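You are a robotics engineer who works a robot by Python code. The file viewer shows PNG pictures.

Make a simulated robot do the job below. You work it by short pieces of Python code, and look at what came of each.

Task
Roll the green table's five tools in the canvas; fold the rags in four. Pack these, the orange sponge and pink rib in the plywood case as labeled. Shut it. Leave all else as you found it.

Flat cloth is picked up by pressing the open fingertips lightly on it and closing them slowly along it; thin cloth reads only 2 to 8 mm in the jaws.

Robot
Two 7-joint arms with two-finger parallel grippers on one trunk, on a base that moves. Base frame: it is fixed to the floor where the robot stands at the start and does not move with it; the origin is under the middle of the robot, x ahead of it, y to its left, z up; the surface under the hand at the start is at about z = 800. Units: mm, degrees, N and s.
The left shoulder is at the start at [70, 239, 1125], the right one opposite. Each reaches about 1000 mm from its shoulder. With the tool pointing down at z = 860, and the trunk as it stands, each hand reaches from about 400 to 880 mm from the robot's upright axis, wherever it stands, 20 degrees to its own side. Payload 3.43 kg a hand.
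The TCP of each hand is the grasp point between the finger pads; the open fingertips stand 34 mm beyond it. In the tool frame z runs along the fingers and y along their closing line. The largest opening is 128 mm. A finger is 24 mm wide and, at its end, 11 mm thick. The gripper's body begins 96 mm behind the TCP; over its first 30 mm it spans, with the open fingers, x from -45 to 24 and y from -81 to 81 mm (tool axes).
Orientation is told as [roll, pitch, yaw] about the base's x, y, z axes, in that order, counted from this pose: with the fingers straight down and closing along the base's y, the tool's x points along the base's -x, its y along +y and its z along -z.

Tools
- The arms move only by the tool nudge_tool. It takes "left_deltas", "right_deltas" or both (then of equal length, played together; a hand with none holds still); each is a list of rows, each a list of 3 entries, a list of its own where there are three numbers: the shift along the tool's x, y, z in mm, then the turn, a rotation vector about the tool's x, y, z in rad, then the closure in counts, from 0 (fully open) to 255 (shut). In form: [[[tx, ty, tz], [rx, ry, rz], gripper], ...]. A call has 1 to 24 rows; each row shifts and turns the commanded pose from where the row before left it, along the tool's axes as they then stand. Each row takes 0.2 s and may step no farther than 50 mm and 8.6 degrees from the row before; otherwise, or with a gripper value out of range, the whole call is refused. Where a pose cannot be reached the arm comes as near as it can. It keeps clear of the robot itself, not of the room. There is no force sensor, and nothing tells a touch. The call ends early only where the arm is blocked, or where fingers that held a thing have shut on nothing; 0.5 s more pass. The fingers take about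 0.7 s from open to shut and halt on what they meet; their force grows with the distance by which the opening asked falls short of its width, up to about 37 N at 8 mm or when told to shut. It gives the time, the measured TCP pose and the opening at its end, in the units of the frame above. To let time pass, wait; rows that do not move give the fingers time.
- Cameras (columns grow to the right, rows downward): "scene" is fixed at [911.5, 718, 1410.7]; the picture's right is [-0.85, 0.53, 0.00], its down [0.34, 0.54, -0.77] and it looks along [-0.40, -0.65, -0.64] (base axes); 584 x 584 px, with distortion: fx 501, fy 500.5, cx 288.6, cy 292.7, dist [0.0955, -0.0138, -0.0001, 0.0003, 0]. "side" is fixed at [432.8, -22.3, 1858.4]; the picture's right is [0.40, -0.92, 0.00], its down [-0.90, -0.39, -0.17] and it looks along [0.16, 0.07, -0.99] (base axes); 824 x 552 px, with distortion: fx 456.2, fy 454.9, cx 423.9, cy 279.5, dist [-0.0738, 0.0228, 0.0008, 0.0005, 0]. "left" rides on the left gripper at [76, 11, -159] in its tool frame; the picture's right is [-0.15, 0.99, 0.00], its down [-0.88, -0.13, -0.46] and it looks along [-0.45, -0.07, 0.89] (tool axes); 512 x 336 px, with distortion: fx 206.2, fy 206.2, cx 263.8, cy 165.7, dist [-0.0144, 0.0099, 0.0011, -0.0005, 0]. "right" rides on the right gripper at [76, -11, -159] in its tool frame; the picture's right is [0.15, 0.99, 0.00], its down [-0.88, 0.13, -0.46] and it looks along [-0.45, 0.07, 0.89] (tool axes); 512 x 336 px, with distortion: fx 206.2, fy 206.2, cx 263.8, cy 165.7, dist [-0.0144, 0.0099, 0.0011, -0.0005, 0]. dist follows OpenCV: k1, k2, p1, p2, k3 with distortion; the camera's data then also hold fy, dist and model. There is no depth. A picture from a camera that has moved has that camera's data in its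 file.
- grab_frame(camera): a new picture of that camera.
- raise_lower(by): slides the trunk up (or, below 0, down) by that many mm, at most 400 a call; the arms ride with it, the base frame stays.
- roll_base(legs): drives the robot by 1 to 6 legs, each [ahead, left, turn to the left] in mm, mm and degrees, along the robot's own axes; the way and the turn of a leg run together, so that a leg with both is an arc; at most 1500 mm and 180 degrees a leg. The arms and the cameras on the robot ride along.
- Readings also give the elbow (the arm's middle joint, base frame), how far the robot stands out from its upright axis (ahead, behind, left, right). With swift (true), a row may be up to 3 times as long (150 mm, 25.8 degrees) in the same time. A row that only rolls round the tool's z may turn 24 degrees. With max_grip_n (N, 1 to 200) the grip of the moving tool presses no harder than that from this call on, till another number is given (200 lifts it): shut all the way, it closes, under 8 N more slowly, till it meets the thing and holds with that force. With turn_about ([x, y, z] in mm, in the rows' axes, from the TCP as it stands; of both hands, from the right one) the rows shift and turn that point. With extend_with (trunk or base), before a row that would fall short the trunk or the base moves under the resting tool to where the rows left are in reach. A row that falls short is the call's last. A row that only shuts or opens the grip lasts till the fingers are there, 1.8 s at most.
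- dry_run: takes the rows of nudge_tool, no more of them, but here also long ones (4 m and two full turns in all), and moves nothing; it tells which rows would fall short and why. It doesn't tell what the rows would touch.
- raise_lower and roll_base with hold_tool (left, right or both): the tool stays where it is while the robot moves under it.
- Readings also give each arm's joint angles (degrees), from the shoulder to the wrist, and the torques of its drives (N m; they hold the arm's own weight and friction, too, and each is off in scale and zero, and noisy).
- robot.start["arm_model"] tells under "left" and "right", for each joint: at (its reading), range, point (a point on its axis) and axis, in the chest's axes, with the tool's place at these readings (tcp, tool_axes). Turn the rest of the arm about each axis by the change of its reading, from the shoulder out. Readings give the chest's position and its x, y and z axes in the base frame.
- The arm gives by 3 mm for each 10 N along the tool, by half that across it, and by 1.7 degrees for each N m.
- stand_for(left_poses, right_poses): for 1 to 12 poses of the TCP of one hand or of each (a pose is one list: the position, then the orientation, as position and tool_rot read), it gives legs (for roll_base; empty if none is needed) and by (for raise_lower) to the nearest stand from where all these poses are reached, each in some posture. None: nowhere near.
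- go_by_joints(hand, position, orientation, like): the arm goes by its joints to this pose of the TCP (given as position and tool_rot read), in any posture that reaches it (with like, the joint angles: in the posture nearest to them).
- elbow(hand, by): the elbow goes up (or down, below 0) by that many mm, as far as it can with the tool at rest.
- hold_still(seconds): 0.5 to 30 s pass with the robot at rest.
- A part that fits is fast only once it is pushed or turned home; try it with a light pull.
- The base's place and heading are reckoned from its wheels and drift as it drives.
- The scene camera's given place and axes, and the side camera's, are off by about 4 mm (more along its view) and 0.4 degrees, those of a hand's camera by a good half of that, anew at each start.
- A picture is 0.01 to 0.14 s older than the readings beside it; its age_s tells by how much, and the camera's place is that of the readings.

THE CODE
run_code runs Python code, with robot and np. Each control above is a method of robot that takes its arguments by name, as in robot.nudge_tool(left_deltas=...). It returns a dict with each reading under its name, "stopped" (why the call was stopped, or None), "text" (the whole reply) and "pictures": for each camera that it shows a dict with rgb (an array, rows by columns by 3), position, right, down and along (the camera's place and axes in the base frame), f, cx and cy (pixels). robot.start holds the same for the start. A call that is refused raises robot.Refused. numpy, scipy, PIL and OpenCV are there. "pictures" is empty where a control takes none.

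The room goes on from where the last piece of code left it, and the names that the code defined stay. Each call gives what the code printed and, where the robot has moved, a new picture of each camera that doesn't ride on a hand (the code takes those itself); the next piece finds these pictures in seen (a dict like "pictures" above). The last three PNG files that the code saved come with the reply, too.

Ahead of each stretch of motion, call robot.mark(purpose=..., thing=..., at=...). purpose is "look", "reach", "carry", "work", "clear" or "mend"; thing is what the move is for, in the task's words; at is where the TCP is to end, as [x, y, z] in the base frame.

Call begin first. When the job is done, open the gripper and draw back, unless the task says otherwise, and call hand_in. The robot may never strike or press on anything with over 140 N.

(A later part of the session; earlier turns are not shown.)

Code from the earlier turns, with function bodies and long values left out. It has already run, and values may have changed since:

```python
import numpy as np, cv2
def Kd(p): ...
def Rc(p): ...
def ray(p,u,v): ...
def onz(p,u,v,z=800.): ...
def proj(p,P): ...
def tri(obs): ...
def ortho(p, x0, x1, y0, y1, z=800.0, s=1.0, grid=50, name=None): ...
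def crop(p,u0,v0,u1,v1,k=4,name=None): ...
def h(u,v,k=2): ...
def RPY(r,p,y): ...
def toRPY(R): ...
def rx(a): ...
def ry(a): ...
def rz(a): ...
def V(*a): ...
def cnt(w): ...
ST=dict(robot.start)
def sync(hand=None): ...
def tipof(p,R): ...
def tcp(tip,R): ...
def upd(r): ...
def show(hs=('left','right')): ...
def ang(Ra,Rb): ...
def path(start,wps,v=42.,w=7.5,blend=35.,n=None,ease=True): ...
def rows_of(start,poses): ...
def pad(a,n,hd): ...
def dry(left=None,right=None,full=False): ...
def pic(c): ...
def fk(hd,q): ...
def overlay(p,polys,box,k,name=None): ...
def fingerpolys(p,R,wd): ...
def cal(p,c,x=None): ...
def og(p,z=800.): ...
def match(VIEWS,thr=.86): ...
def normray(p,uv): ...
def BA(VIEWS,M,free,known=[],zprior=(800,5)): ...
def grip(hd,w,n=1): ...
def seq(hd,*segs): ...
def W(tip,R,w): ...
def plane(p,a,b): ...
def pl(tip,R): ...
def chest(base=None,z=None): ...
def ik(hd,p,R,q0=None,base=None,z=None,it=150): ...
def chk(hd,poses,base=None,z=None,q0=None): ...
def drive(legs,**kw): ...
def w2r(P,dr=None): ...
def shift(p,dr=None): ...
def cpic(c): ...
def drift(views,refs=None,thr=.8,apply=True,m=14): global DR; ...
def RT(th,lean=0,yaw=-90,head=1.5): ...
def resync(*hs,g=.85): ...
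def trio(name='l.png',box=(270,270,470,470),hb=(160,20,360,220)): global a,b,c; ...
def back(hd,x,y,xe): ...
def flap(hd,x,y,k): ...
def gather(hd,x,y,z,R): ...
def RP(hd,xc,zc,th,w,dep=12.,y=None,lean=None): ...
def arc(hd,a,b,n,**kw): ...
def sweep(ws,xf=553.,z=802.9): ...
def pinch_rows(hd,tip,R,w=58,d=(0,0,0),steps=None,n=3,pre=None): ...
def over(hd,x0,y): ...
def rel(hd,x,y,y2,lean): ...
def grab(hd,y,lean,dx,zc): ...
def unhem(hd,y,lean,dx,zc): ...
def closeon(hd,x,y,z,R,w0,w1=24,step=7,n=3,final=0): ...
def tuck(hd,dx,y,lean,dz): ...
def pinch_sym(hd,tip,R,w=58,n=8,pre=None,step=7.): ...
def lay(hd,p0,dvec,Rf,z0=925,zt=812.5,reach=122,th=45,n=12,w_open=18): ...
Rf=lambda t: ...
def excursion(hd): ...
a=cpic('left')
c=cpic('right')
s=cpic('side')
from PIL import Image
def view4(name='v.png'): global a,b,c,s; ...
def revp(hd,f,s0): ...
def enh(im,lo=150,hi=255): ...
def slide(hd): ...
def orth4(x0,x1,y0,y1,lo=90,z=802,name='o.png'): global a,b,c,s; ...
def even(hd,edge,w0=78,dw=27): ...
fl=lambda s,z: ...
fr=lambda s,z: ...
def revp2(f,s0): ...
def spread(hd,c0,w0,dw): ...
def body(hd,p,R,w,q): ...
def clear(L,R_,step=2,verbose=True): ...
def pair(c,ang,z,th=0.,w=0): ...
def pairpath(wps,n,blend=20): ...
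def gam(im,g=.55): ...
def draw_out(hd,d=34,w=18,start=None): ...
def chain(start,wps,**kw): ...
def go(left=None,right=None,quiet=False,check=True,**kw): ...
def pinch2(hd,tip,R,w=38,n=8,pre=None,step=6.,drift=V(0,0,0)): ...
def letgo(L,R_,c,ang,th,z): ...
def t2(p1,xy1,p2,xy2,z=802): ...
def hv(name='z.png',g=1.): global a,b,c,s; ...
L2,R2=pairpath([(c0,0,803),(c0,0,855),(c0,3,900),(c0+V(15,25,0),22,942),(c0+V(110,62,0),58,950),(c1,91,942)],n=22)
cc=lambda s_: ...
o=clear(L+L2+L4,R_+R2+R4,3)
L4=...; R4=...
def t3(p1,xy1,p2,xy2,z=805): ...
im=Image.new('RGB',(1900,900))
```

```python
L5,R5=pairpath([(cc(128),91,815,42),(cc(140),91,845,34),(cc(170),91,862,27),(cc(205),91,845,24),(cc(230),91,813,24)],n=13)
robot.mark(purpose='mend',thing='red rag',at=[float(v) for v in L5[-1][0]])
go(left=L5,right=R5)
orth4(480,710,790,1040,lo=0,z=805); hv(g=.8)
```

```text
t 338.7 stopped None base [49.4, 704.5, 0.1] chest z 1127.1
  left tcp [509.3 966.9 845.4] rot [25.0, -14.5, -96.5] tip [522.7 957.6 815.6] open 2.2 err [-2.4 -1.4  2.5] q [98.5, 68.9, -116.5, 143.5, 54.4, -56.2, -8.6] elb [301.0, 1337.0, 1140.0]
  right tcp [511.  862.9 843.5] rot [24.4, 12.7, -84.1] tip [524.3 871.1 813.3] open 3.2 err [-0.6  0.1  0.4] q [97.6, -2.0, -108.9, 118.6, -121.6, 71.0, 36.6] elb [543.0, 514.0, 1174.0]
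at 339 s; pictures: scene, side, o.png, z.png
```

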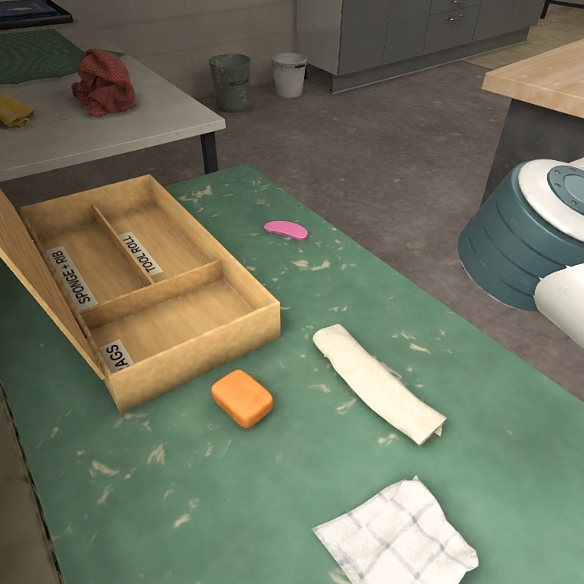

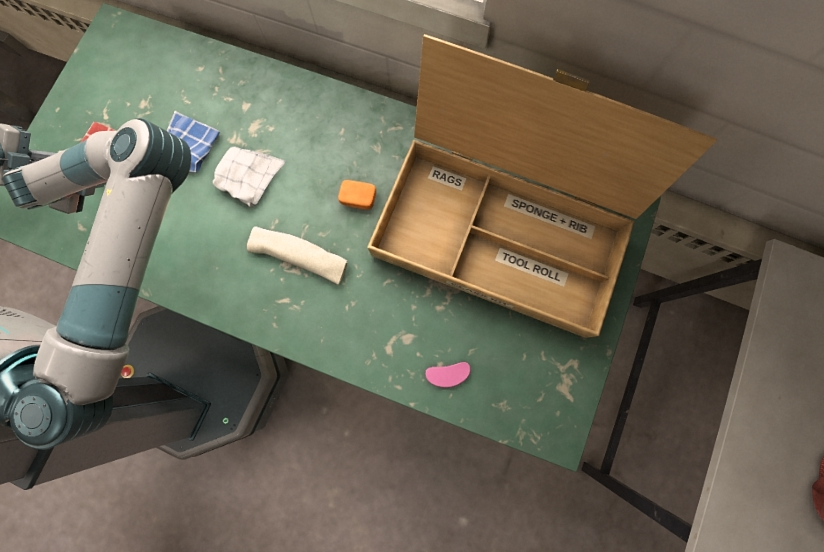

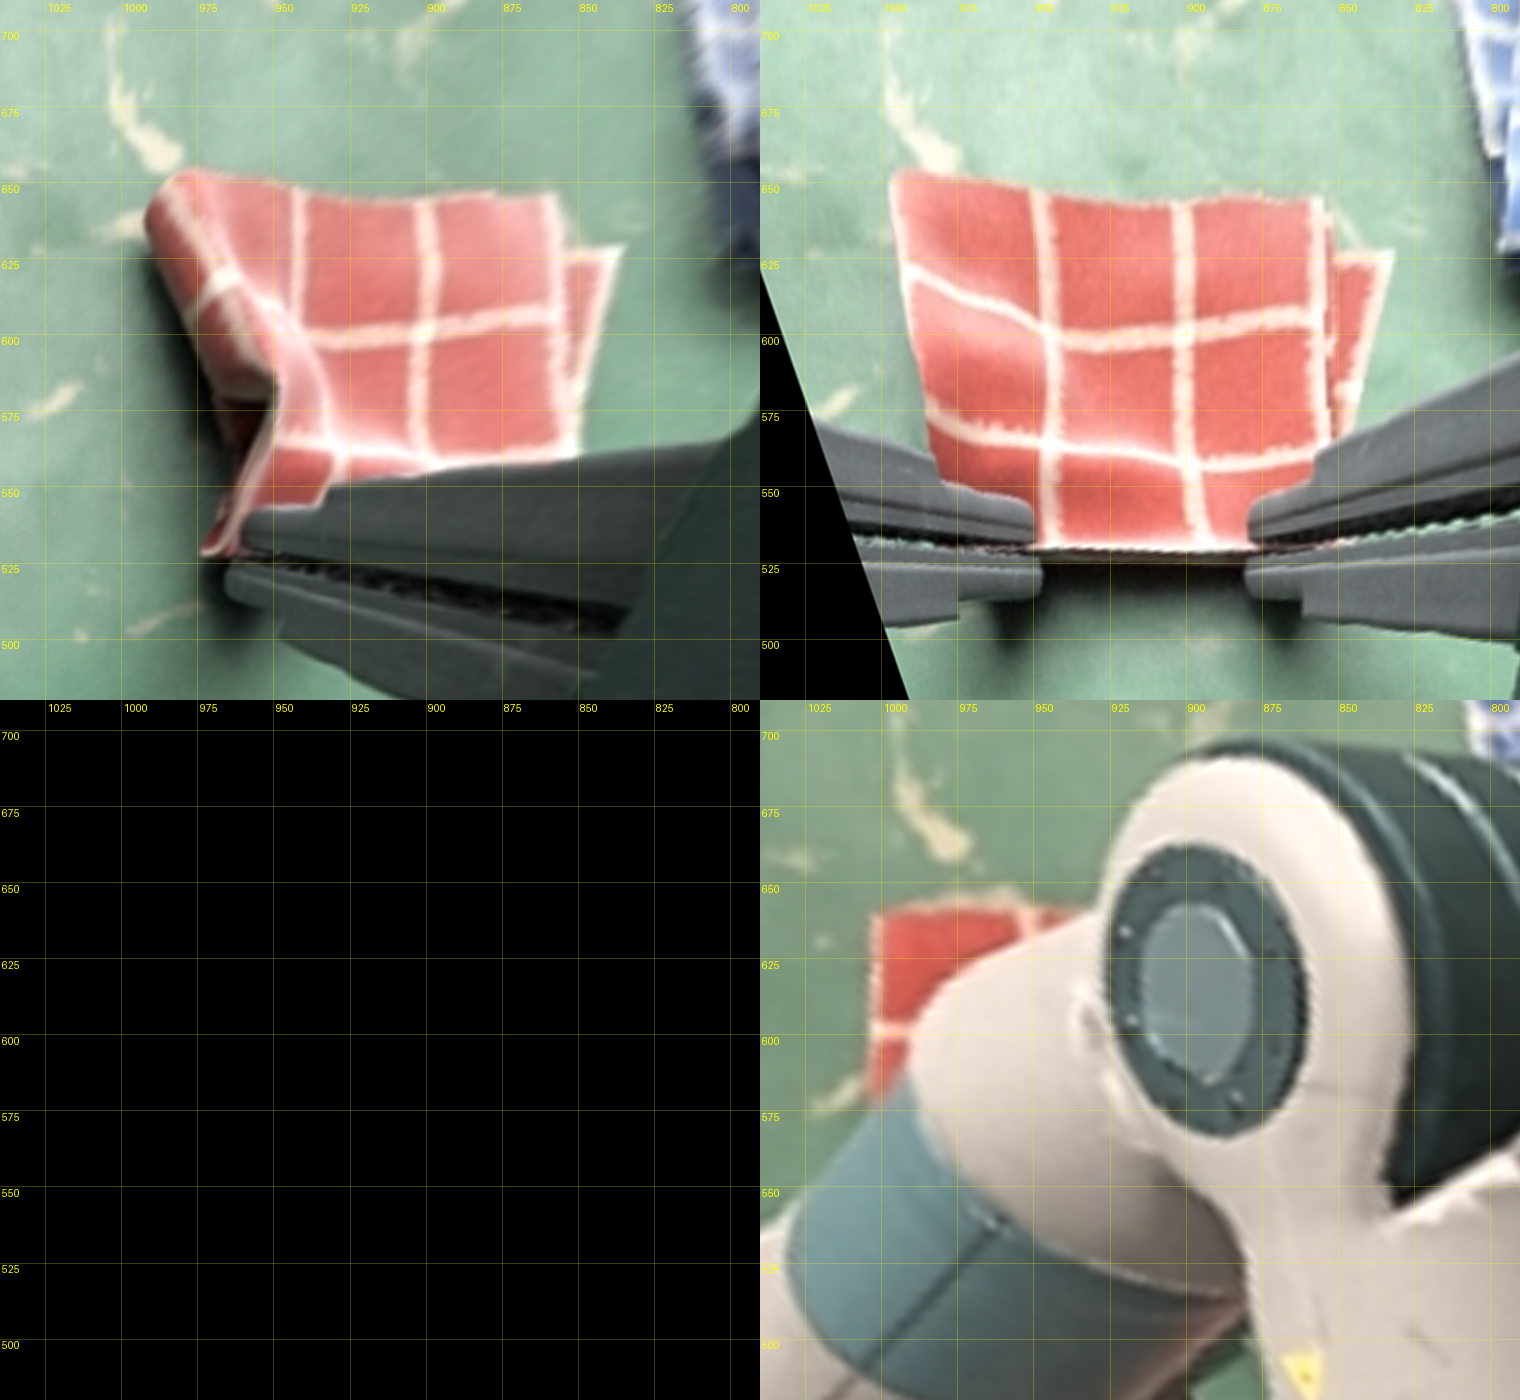

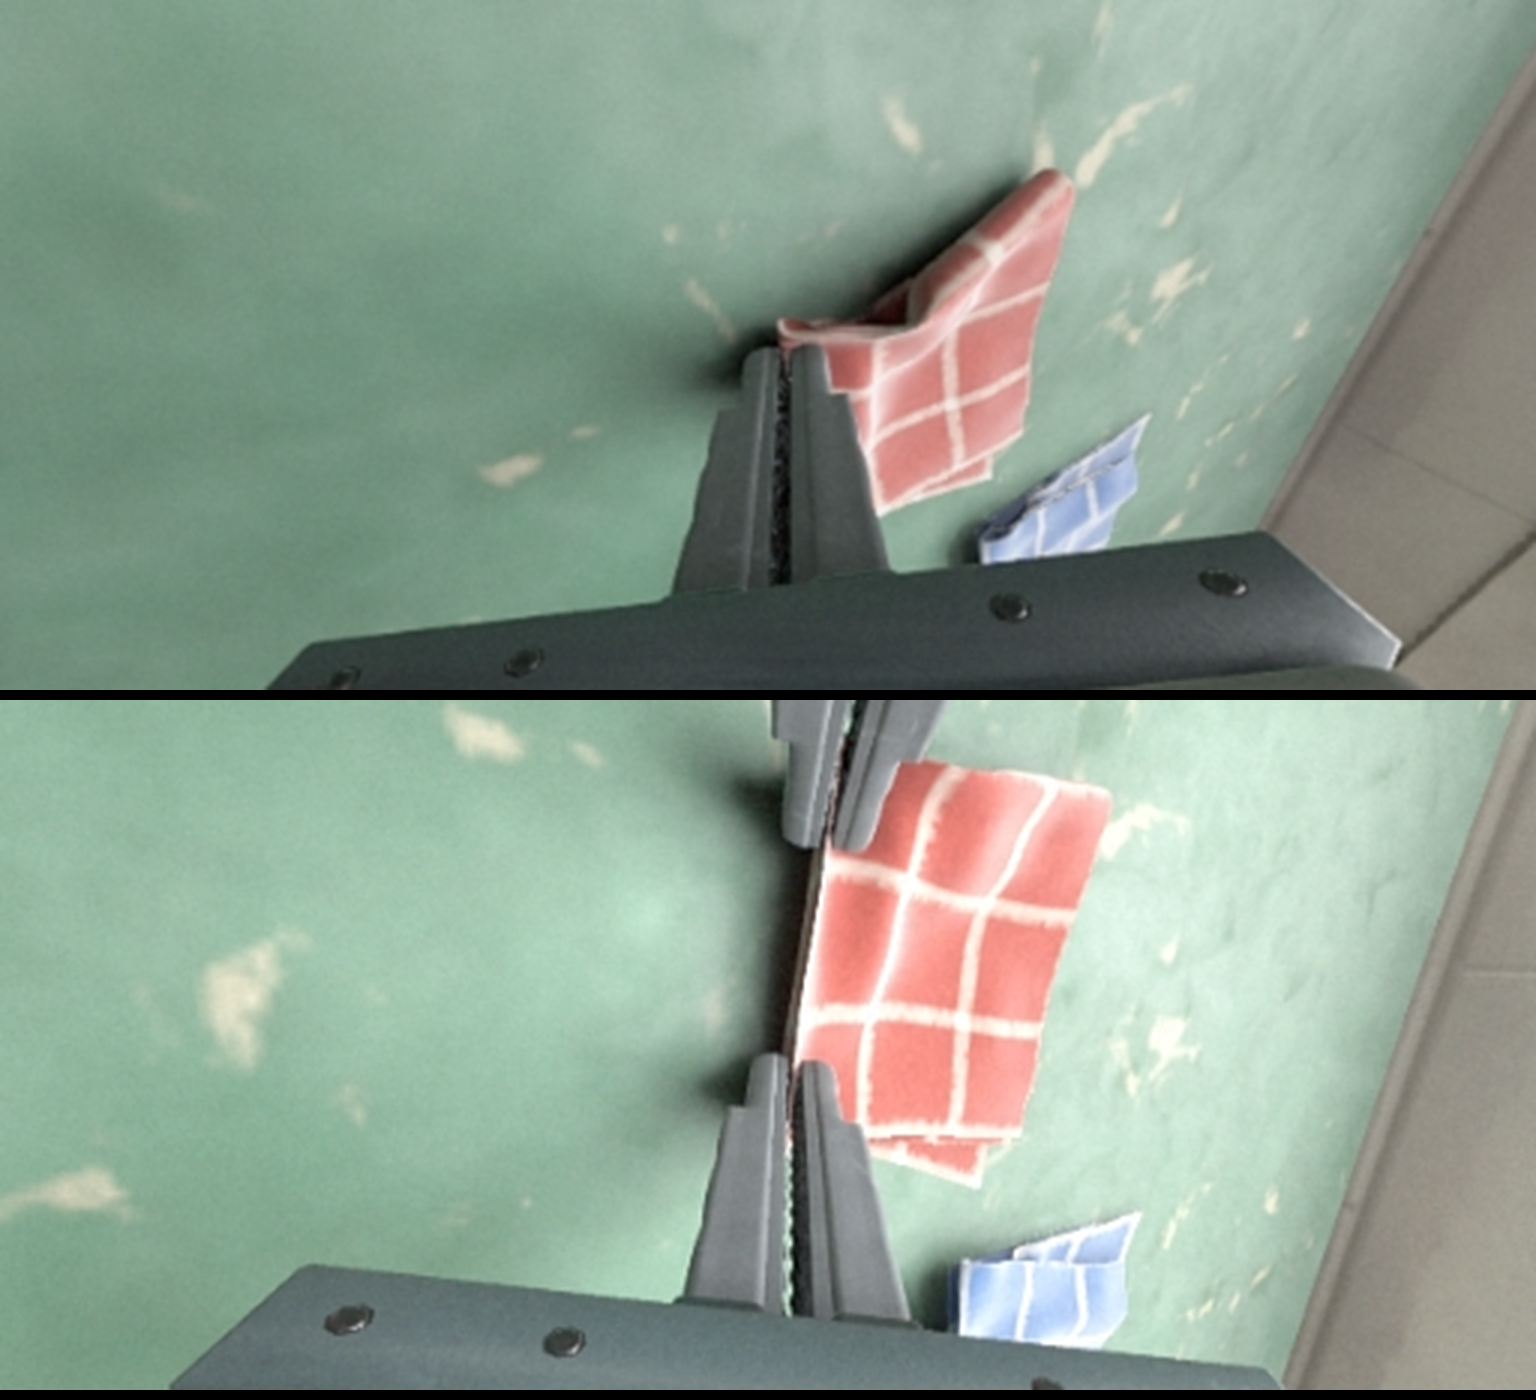

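```python
L=[];R_=[]
for ds,dz,th,w in((.5,0,23.7,0),(1,1.5,23,16),(2,4,22.5,18),(5,14,21.5,18),(9,28,20.5,18)):
    l,r=pair(cc(230+ds),91,813+dz,th,w); L.append(l); R_.append(r)
RPL=RT(18,0,head=0); RPR=RT(30,0,head=0)
L+=chain(L[-1],[W(V(514,950,858),RT(19,-12,head=0),24),W(V(513,912,852),RPL,36)],n=10,blend=20)
R_+=chain(R_[-1],[W(V(535,820,866),RT(23,8,head=0),28),W(V(607,743,856),RPR,40)],n=10,blend=30)
o=clear(L,R_,1); assert min(k[1] for k in o)>15
robot.mark(purpose='reach',thing='folded rags',at=[631,743,838])
go(left=L,right=R_)
orth4(480,780,640,1020,lo=0,z=805); hv(g=.8)
```

```text
[(0, 43, 24, 53, 0.1), (1, 43, 24, 53, 0.0), (2, 43, 24, 53, 0.1), (3, 43, 24, 53, 0.0), (4, 43, 24, 53, 0.0), (5, 42, 24, 53, 0.0), (6, 41, 24, 53, 0.0), (7, 39, 26, 53, 0.9), (8, 35, 13, 53, 5.9), (9, 32, 26, 53, 8.6), (10, 26, 28, 53, 9.6), (11, 22, 28, 53, 8.8), (12, 18, 30, 53, 6.6), (13, 16, 30, 53, 4.2), (14, 15, 30, 53, 3.0), (14, 15, 30, 53, 3.0)]
q [ 79.  48. -80. 143.  68. -98.   2.] [ 106.    8. -113.  119. -115.   76.   28.]
Traceback (most recent call last):
  File "code109", line 7, in <module>
    o=clear(L,R_,1); assert min(k[1] for k in o)>15
                            ^^^^^^^^^^^^^^^^^^^^^^^
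AssertionError
at 339 s; pictures: none, as the robot has not moved
```

```python
L=[];R_=[]
for ds,dz,th,w in((.5,0,23.7,0),(1,1.5,23,16),(2,4,22,18),(5,14,20,18),(8,28,18,18)):
    l,r=pair(cc(230+ds),91,813+dz,th,w); L.append(l); R_.append(r)
RPL=RT(11,-2,head=0); RPR=RT(30,4,head=0)
L+=chain(L[-1],[W(V(517,952,858),RT(14,-12,head=0),24),W(V(516,916,852),RPL,36)],n=10,blend=20)
R_+=chain(R_[-1],[W(V(535,818,866),RT(21,10,head=0),28),W(V(607,740,856),RPR,40)],n=10,blend=30)
o=clear(L,R_,1); assert min(k[1] for k in o)>15
robot.mark(purpose='reach',thing='folded rags',at=[631,743,838])
go(left=L,right=R_)
orth4(480,780,640,1020,lo=0,z=805); hv(g=.8)
```

```text
[(0, 43, 24, 53, 0.1), (1, 43, 24, 53, 0.0), (2, 43, 24, 53, 0.0), (3, 43, 24, 53, 0.0), (4, 43, 24, 53, 0.0), (5, 45, 24, 53, 0.0), (6, 49, 24, 53, 0.0), (7, 53, 24, 53, 0.0), (8, 55, 24, 53, 0.0), (9, 53, 24, 53, 0.0), (10, 50, 26, 53, 0.0), (11, 47, 26, 53, 0.0), (12, 45, 26, 53, 0.0), (13, 43, 28, 53, 0.0), (14, 42, 28, 53, 0.0), (14, 42, 28, 53, 0.0)]
q [ 108.   48. -115.  138.   79.  -72.    0.] [ 105.   11. -113.  122. -118.   73.   27.]
t 342.4 stopped None base [49.4, 704.6, 0.1] chest z 1125.0
  left tcp [508.5 915.9 888.1] rot [10.8, -1.8, -90.1] tip [514.9 914.8 854.7] open 36.4 err [-1.  -1.3  2.7] q [108.8, 47.8, -113.9, 138.7, 79.6, -72.4, 1.6] elb [417.0, 1245.0, 1213.0]
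  right tcp [590.2 738.3 883.3] rot [29.5, 3.2, -87.9] tip [606.9 740.6 853.8] open 40.7 err [ 0.2  0.7 -2.1] q [105.4, 10.8, -112.3, 122.2, -117.5, 73.9, 27.3] elb [533.0, 418.0, 1227.0]
at 342 s; pictures: scene, side, o.png, z.png
```

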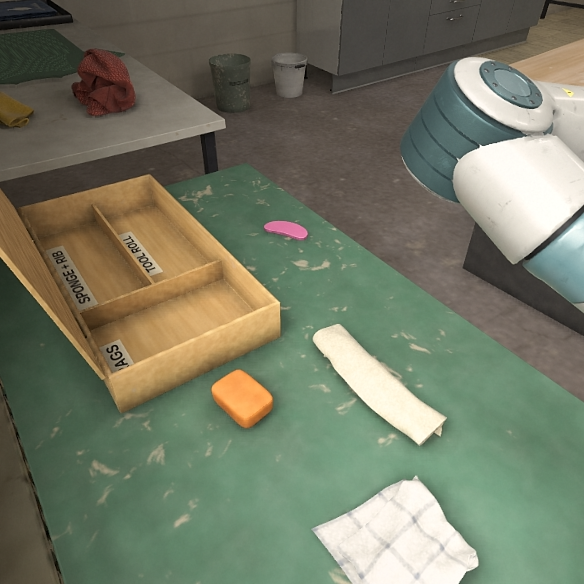

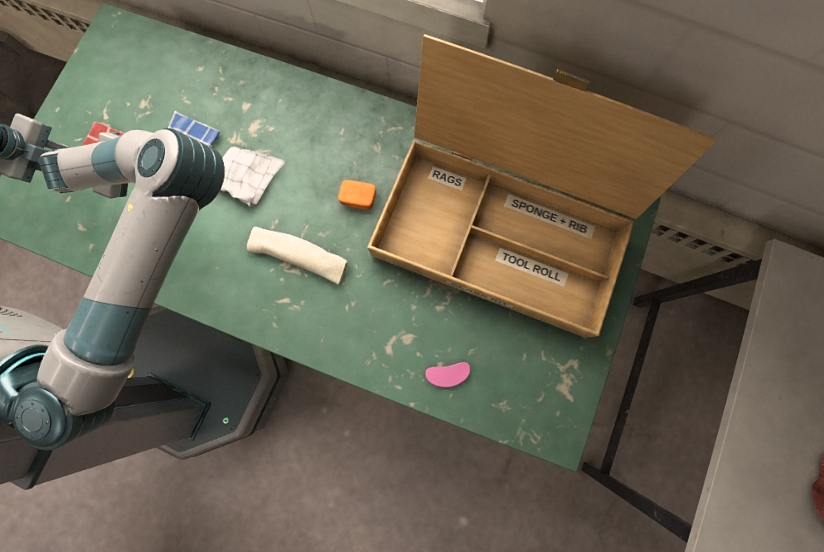

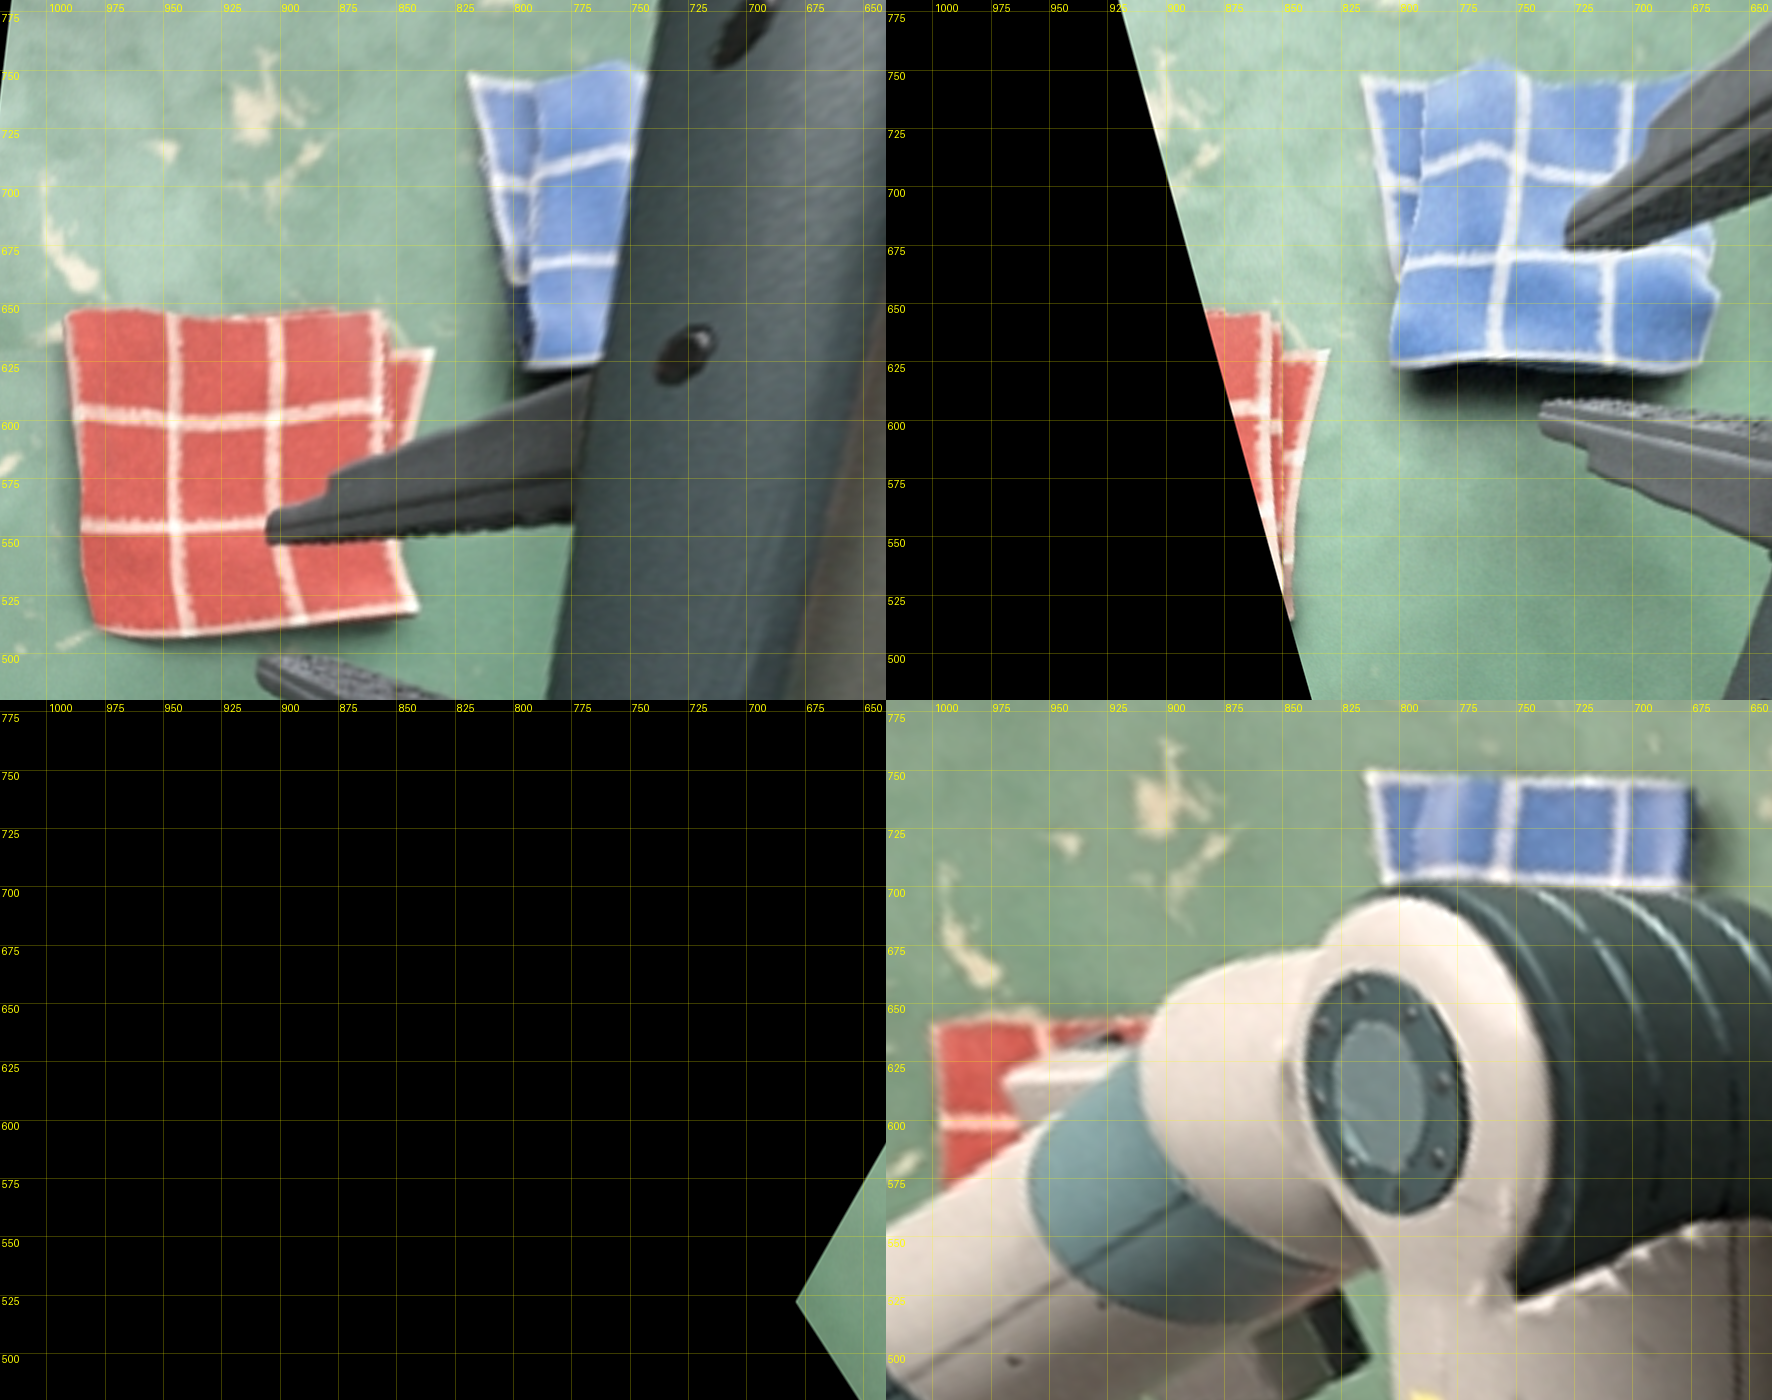

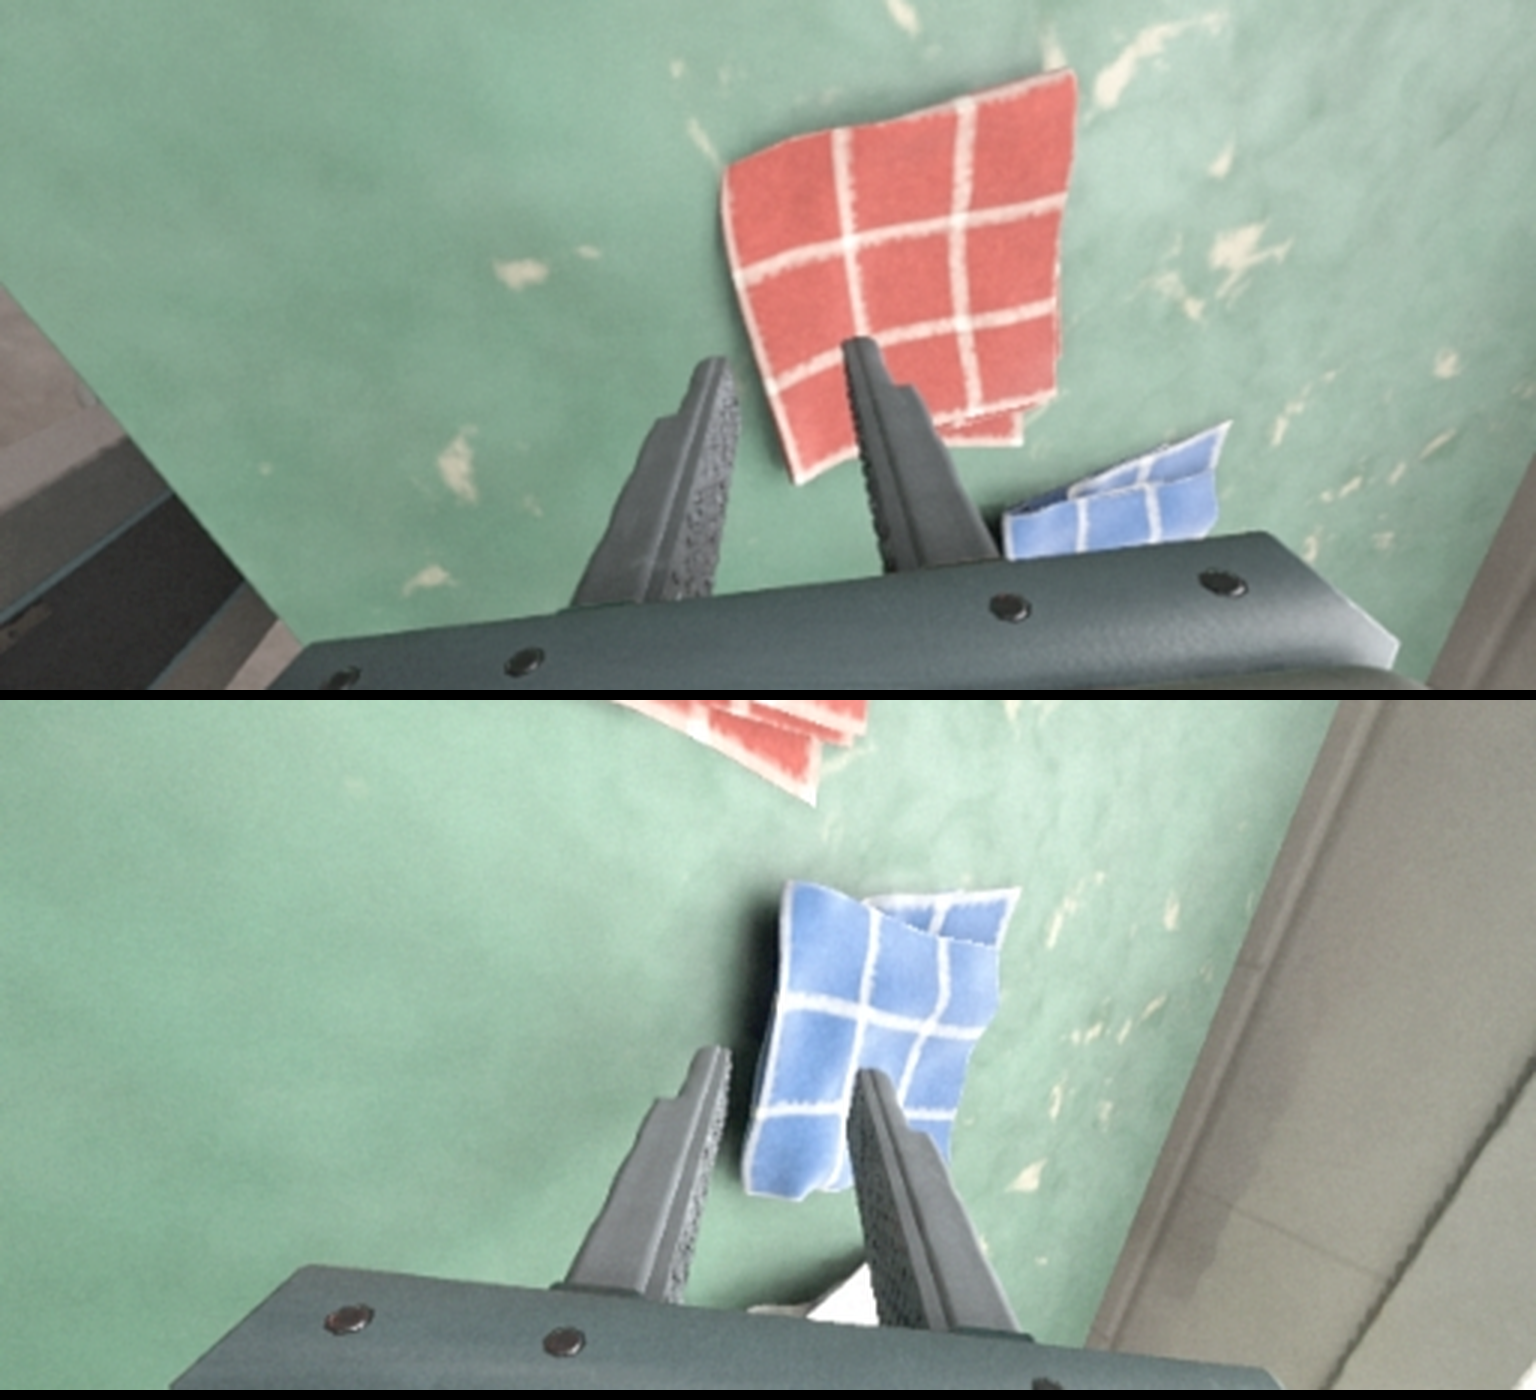

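```python
resync()
def scoop(hd,x0,x1,y,w0,th0,th1,lean,head,zf=0.,n=5):
    """near finger skims the table under the crease while the jaws close"""
    def P(x,w,th,dz=0.,wc=None):
        z=800+zf+(max(w,4)/2+11)*np.sin(np.radians(th))+abs(12*np.sin(np.radians(lean)))+dz
        return W(V(x,y+(x-x0)*np.tan(np.radians(head)),z),RT(th,lean,head=head),w if wc is None else wc)
    o=seq(hd,('p',[P(x0-4*np.tan(np.radians(th0))*2,w0,th0,12),P(x0,w0,th0,1.5)],dict(n=n,blend=8)))+[P(x0,w0,th0,0)]
    m=int(np.ceil((w0-4)/6.5))
    for i in range(1,m+1):
        u=i/m; lag=max(0,(i-.4)/m) if i<m else 1
        w=w0+(4-w0)*u
        o.append(P(x0+(x1-x0)*lag,w0+(4-w0)*lag,th0+(th1-th0)*lag,0,wc=w if i<m else 0))
    return o+[o[-1]]
L=scoop('left',517,528.5,917,29,5,15,-1,3,zf=-.3,n=6); R_=scoop('right',629,633,741,40,30,30,3,0,zf=.3,n=5)
o=clear(L,R_,1); assert min(k[1] for k in o)>15
robot.mark(purpose='reach',thing='red and blue rags',at=[float(v) for v in R_[-1][0]])
go(left=L,right=R_)
hv('p.png',g=.8)
L=seq('left',('p',[W(V(536,917,840),RT(13,-1,head=2),0),W(V(562,917,900),RT(10,-1,head=2),0),W(V(575,915,945),RT(8,-1,head=2),0)],dict(n=8)))
R_=seq('right',('p',[W(V(640,741,843),RT(26,3,head=1),0),W(V(664,738,902),RT(16,4,head=2),0),W(V(676,735,945),RT(10,4,head=2),0)],dict(n=8)))
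o=clear(L,R_,2); assert min(k[1] for k in o)>15 and min(ST['left_opening'],ST['right_opening'])>1.9
robot.mark(purpose='carry',thing='red and blue rags',at=[760,92,860])
go(left=L,right=R_); hv(g=.8)
```

```text
[(0, 39, 28, 53, 0.0), (1, 38, 28, 53, 0.0), (2, 36, 28, 53, 0.0), (3, 36, 28, 53, 0.0), (4, 36, 28, 53, 0.0), (5, 37, 28, 53, 0.0), (6, 37, 28, 53, 0.0), (7, 36, 28, 53, 0.0), (8, 36, 28, 53, 0.0), (9, 36, 28, 53, 0.0), (10, 36, 30, 53, 0.0), (11, 36, 30, 53, 0.0), (12, 36, 30, 53, 0.0), (12, 36, 30, 53, 0.0)]
q [ 102.   46. -118.  138.   66.  -72.    9.] [ 101.   10. -116.  116. -123.   71.   26.]
t 345.6 stopped None base [49.4, 704.6, 0.1] chest z 1124.5
  left tcp [518.6 918.2 836.4] rot [15.1, -1.1, -87.0] tip [527.5 918.  803.6] open 2.2 err [-1.1  0.5  0.3] q [102.2, 46.2, -117.3, 138.8, 65.5, -72.6, 10.2] elb [433.0, 1237.0, 1177.0]
  right tcp [615.4 739.5 839.5] rot [30.4, 2.7, -88.3] tip [632.6 741.4 810.2] open 3.2 err [-0.6  0.3  2.7] q [101.2, 9.7, -115.9, 117.3, -122.8, 72.0, 26.6] elb [540.0, 426.0, 1194.0]
[(0, 36, 30, 53, 0.0), (2, 40, 32, 53, 0.0), (4, 47, 32, 53, 0.0), (6, 49, 34, 53, 0.0), (7, 49, 34, 53, 0.0)]
q [ 117.   45. -110.  123.   98.  -77.  -13.] [ 110.   14. -105.   94.  -80.   73.  -14.]
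t 347.7 stopped None base [49.4, 704.6, 0.1] chest z 1125.8
  left tcp [570.  915.6 978.7] rot [8.0, -0.7, -87.9] tip [574.7 915.4 945. ] open 2.2 err [-0.3  0.2  0. ] q [117.0, 45.1, -109.1, 124.2, 97.9, -77.7, -11.6] elb [413.0, 1229.0, 1264.1]
  right tcp [670.4 732.2 978.2] rot [9.9, 4.0, -87.3] tip [676.1 734.8 944.8] open 3.2 err [ 0.2 -0.2 -0.2] q [109.3, 14.2, -103.3, 95.0, -80.9, 74.0, -13.3] elb [520.0, 395.0, 1259.0]
at 349 s; pictures: scene, side, p.png, z.png
```

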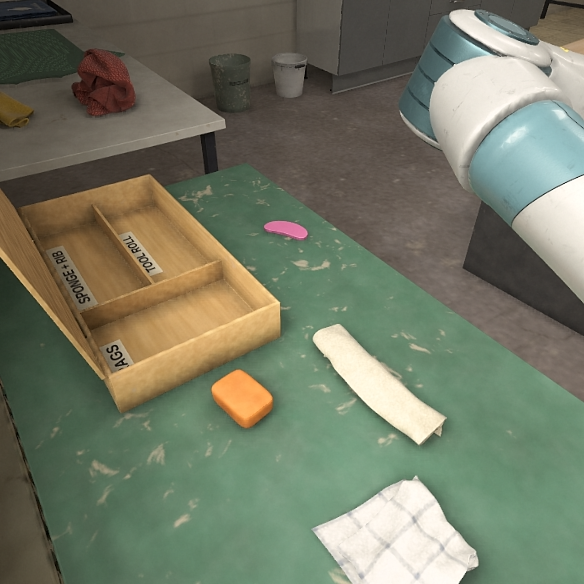

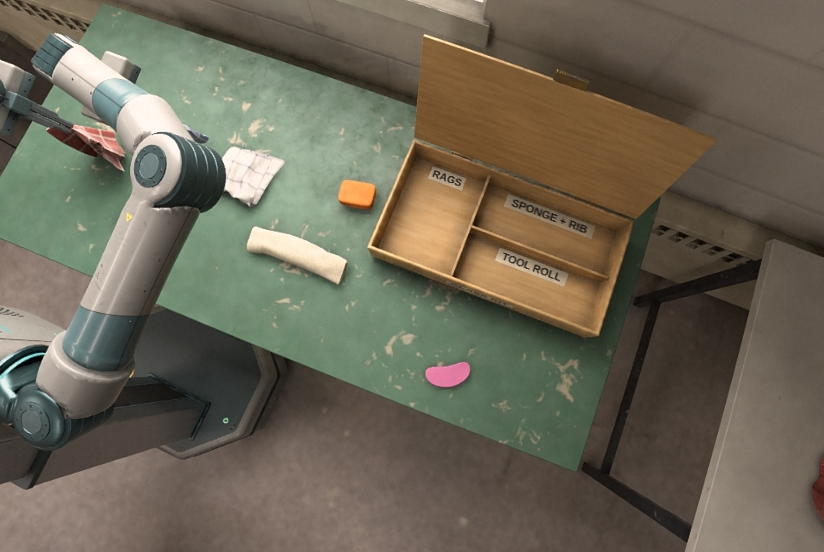

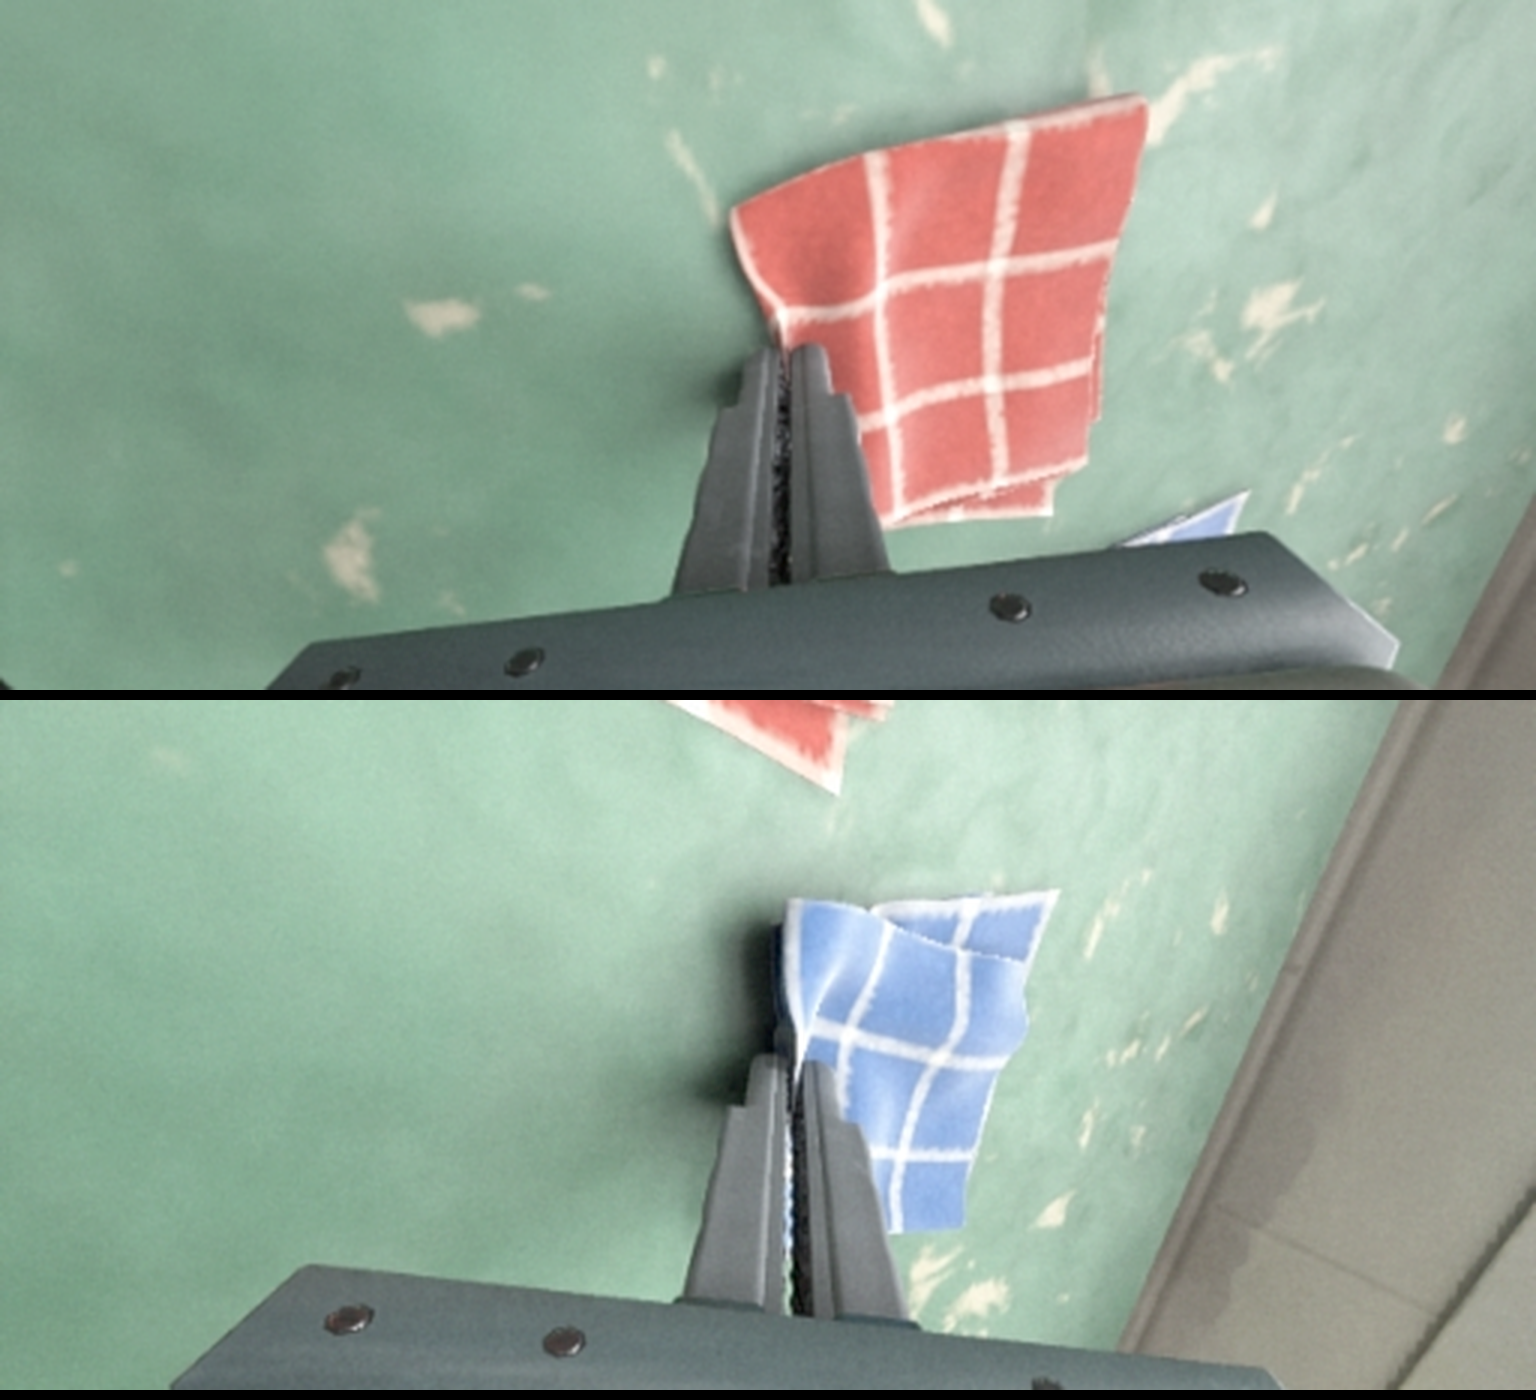

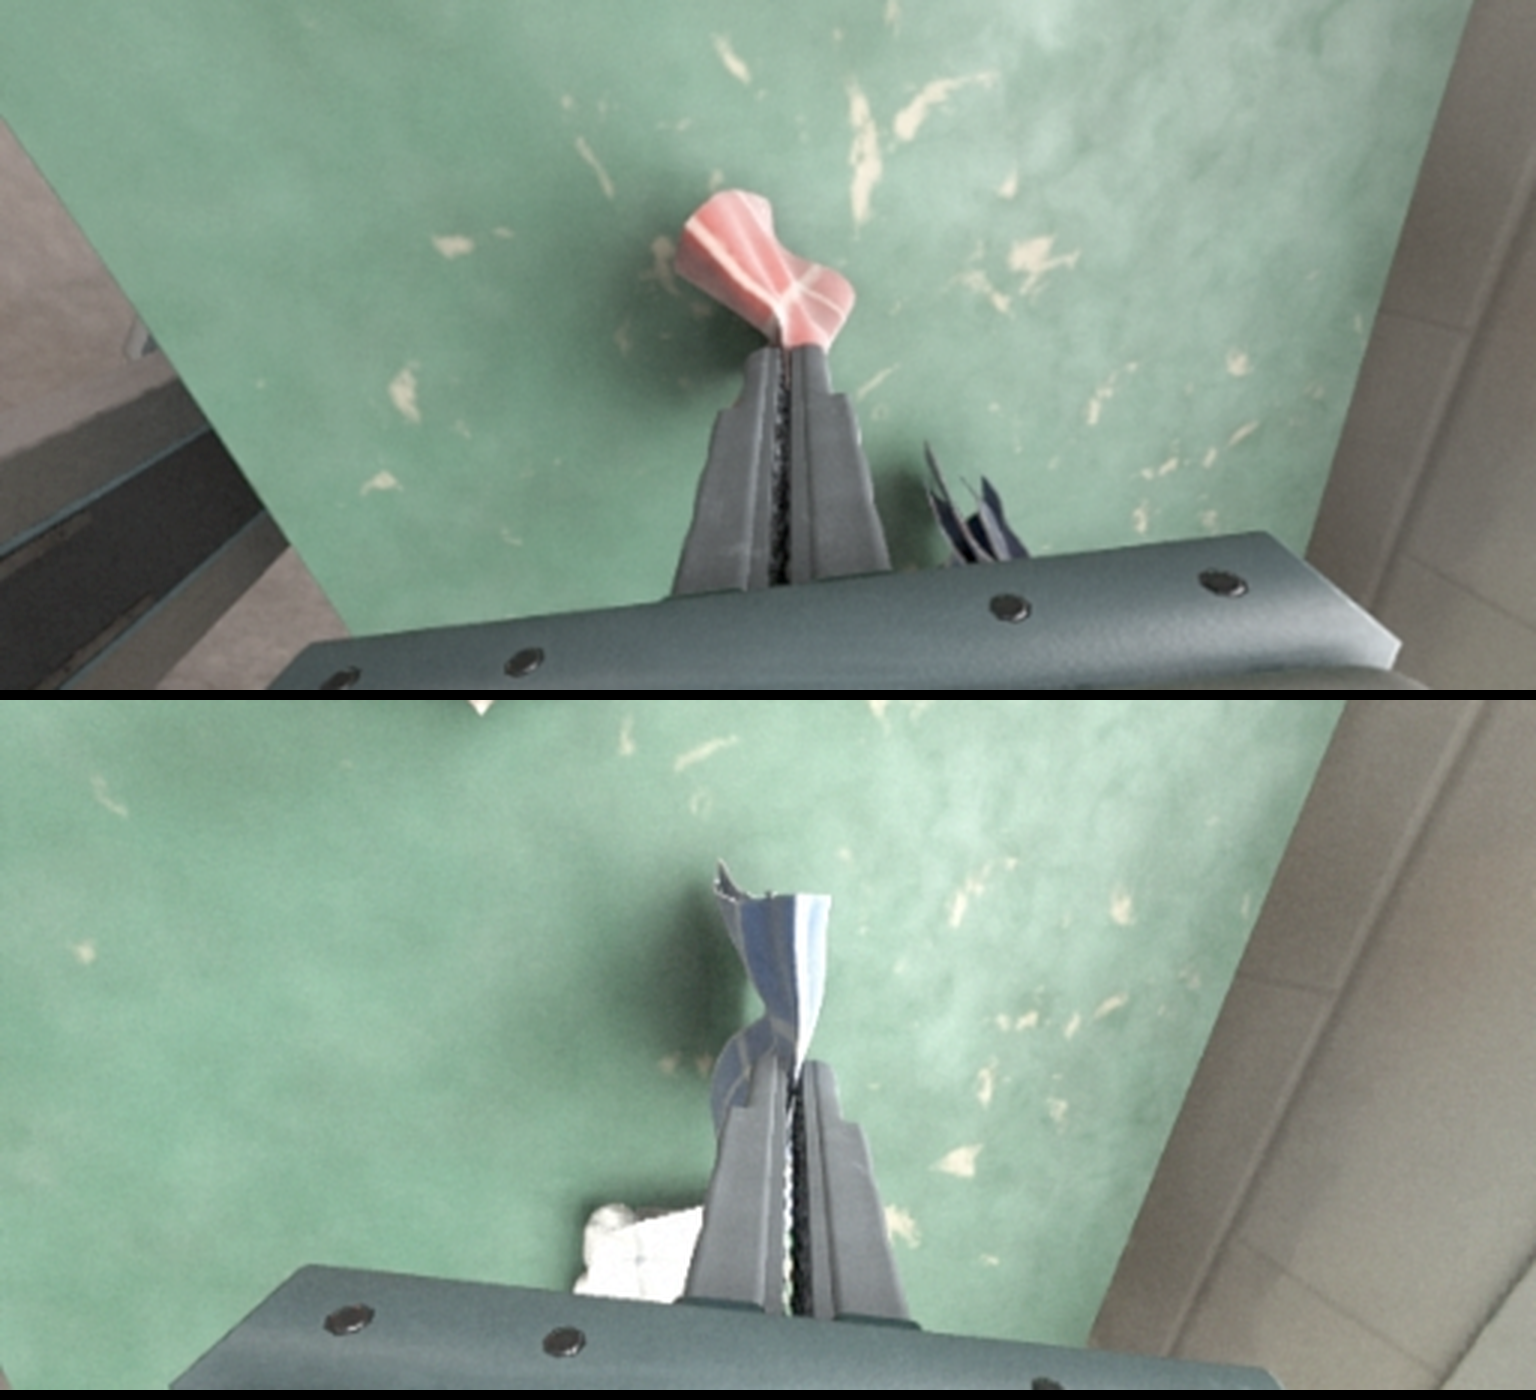

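```python
im=Image.new('RGB',(1900,900))
im.paste(gam(crop(s,20,90,150,190,8),.75),(0,0)); im.paste(gam(crop(a,205,65,305,150,8),.9),(1060,0)); im.save('z.png')
for uv in ((48,131),(124,170),(124,153),(113,132),(76,126),(100,157)): print(uv,[onz(s,*uv,z).round(0) for z in (820,880,950)])
```

```text
(48, 131) [array([ 566., 1087.,  820.]), array([ 559., 1022.,  880.]), array([549., 947., 950.])]
(124, 170) [array([553., 840., 820.]), array([545., 790., 880.]), array([537., 731., 950.])]
(124, 153) [array([592., 864., 820.]), array([583., 813., 880.]), array([572., 753., 950.])]
(113, 132) [array([631., 922., 820.]), array([619., 867., 880.]), array([605., 803., 950.])]
(76, 126) [array([ 607., 1024.,  820.]), array([597., 963., 880.]), array([585., 892., 950.])]
(100, 157) [array([559., 917., 820.]), array([551., 863., 880.]), array([542., 799., 950.])]
at 349 s; pictures: z.png
```

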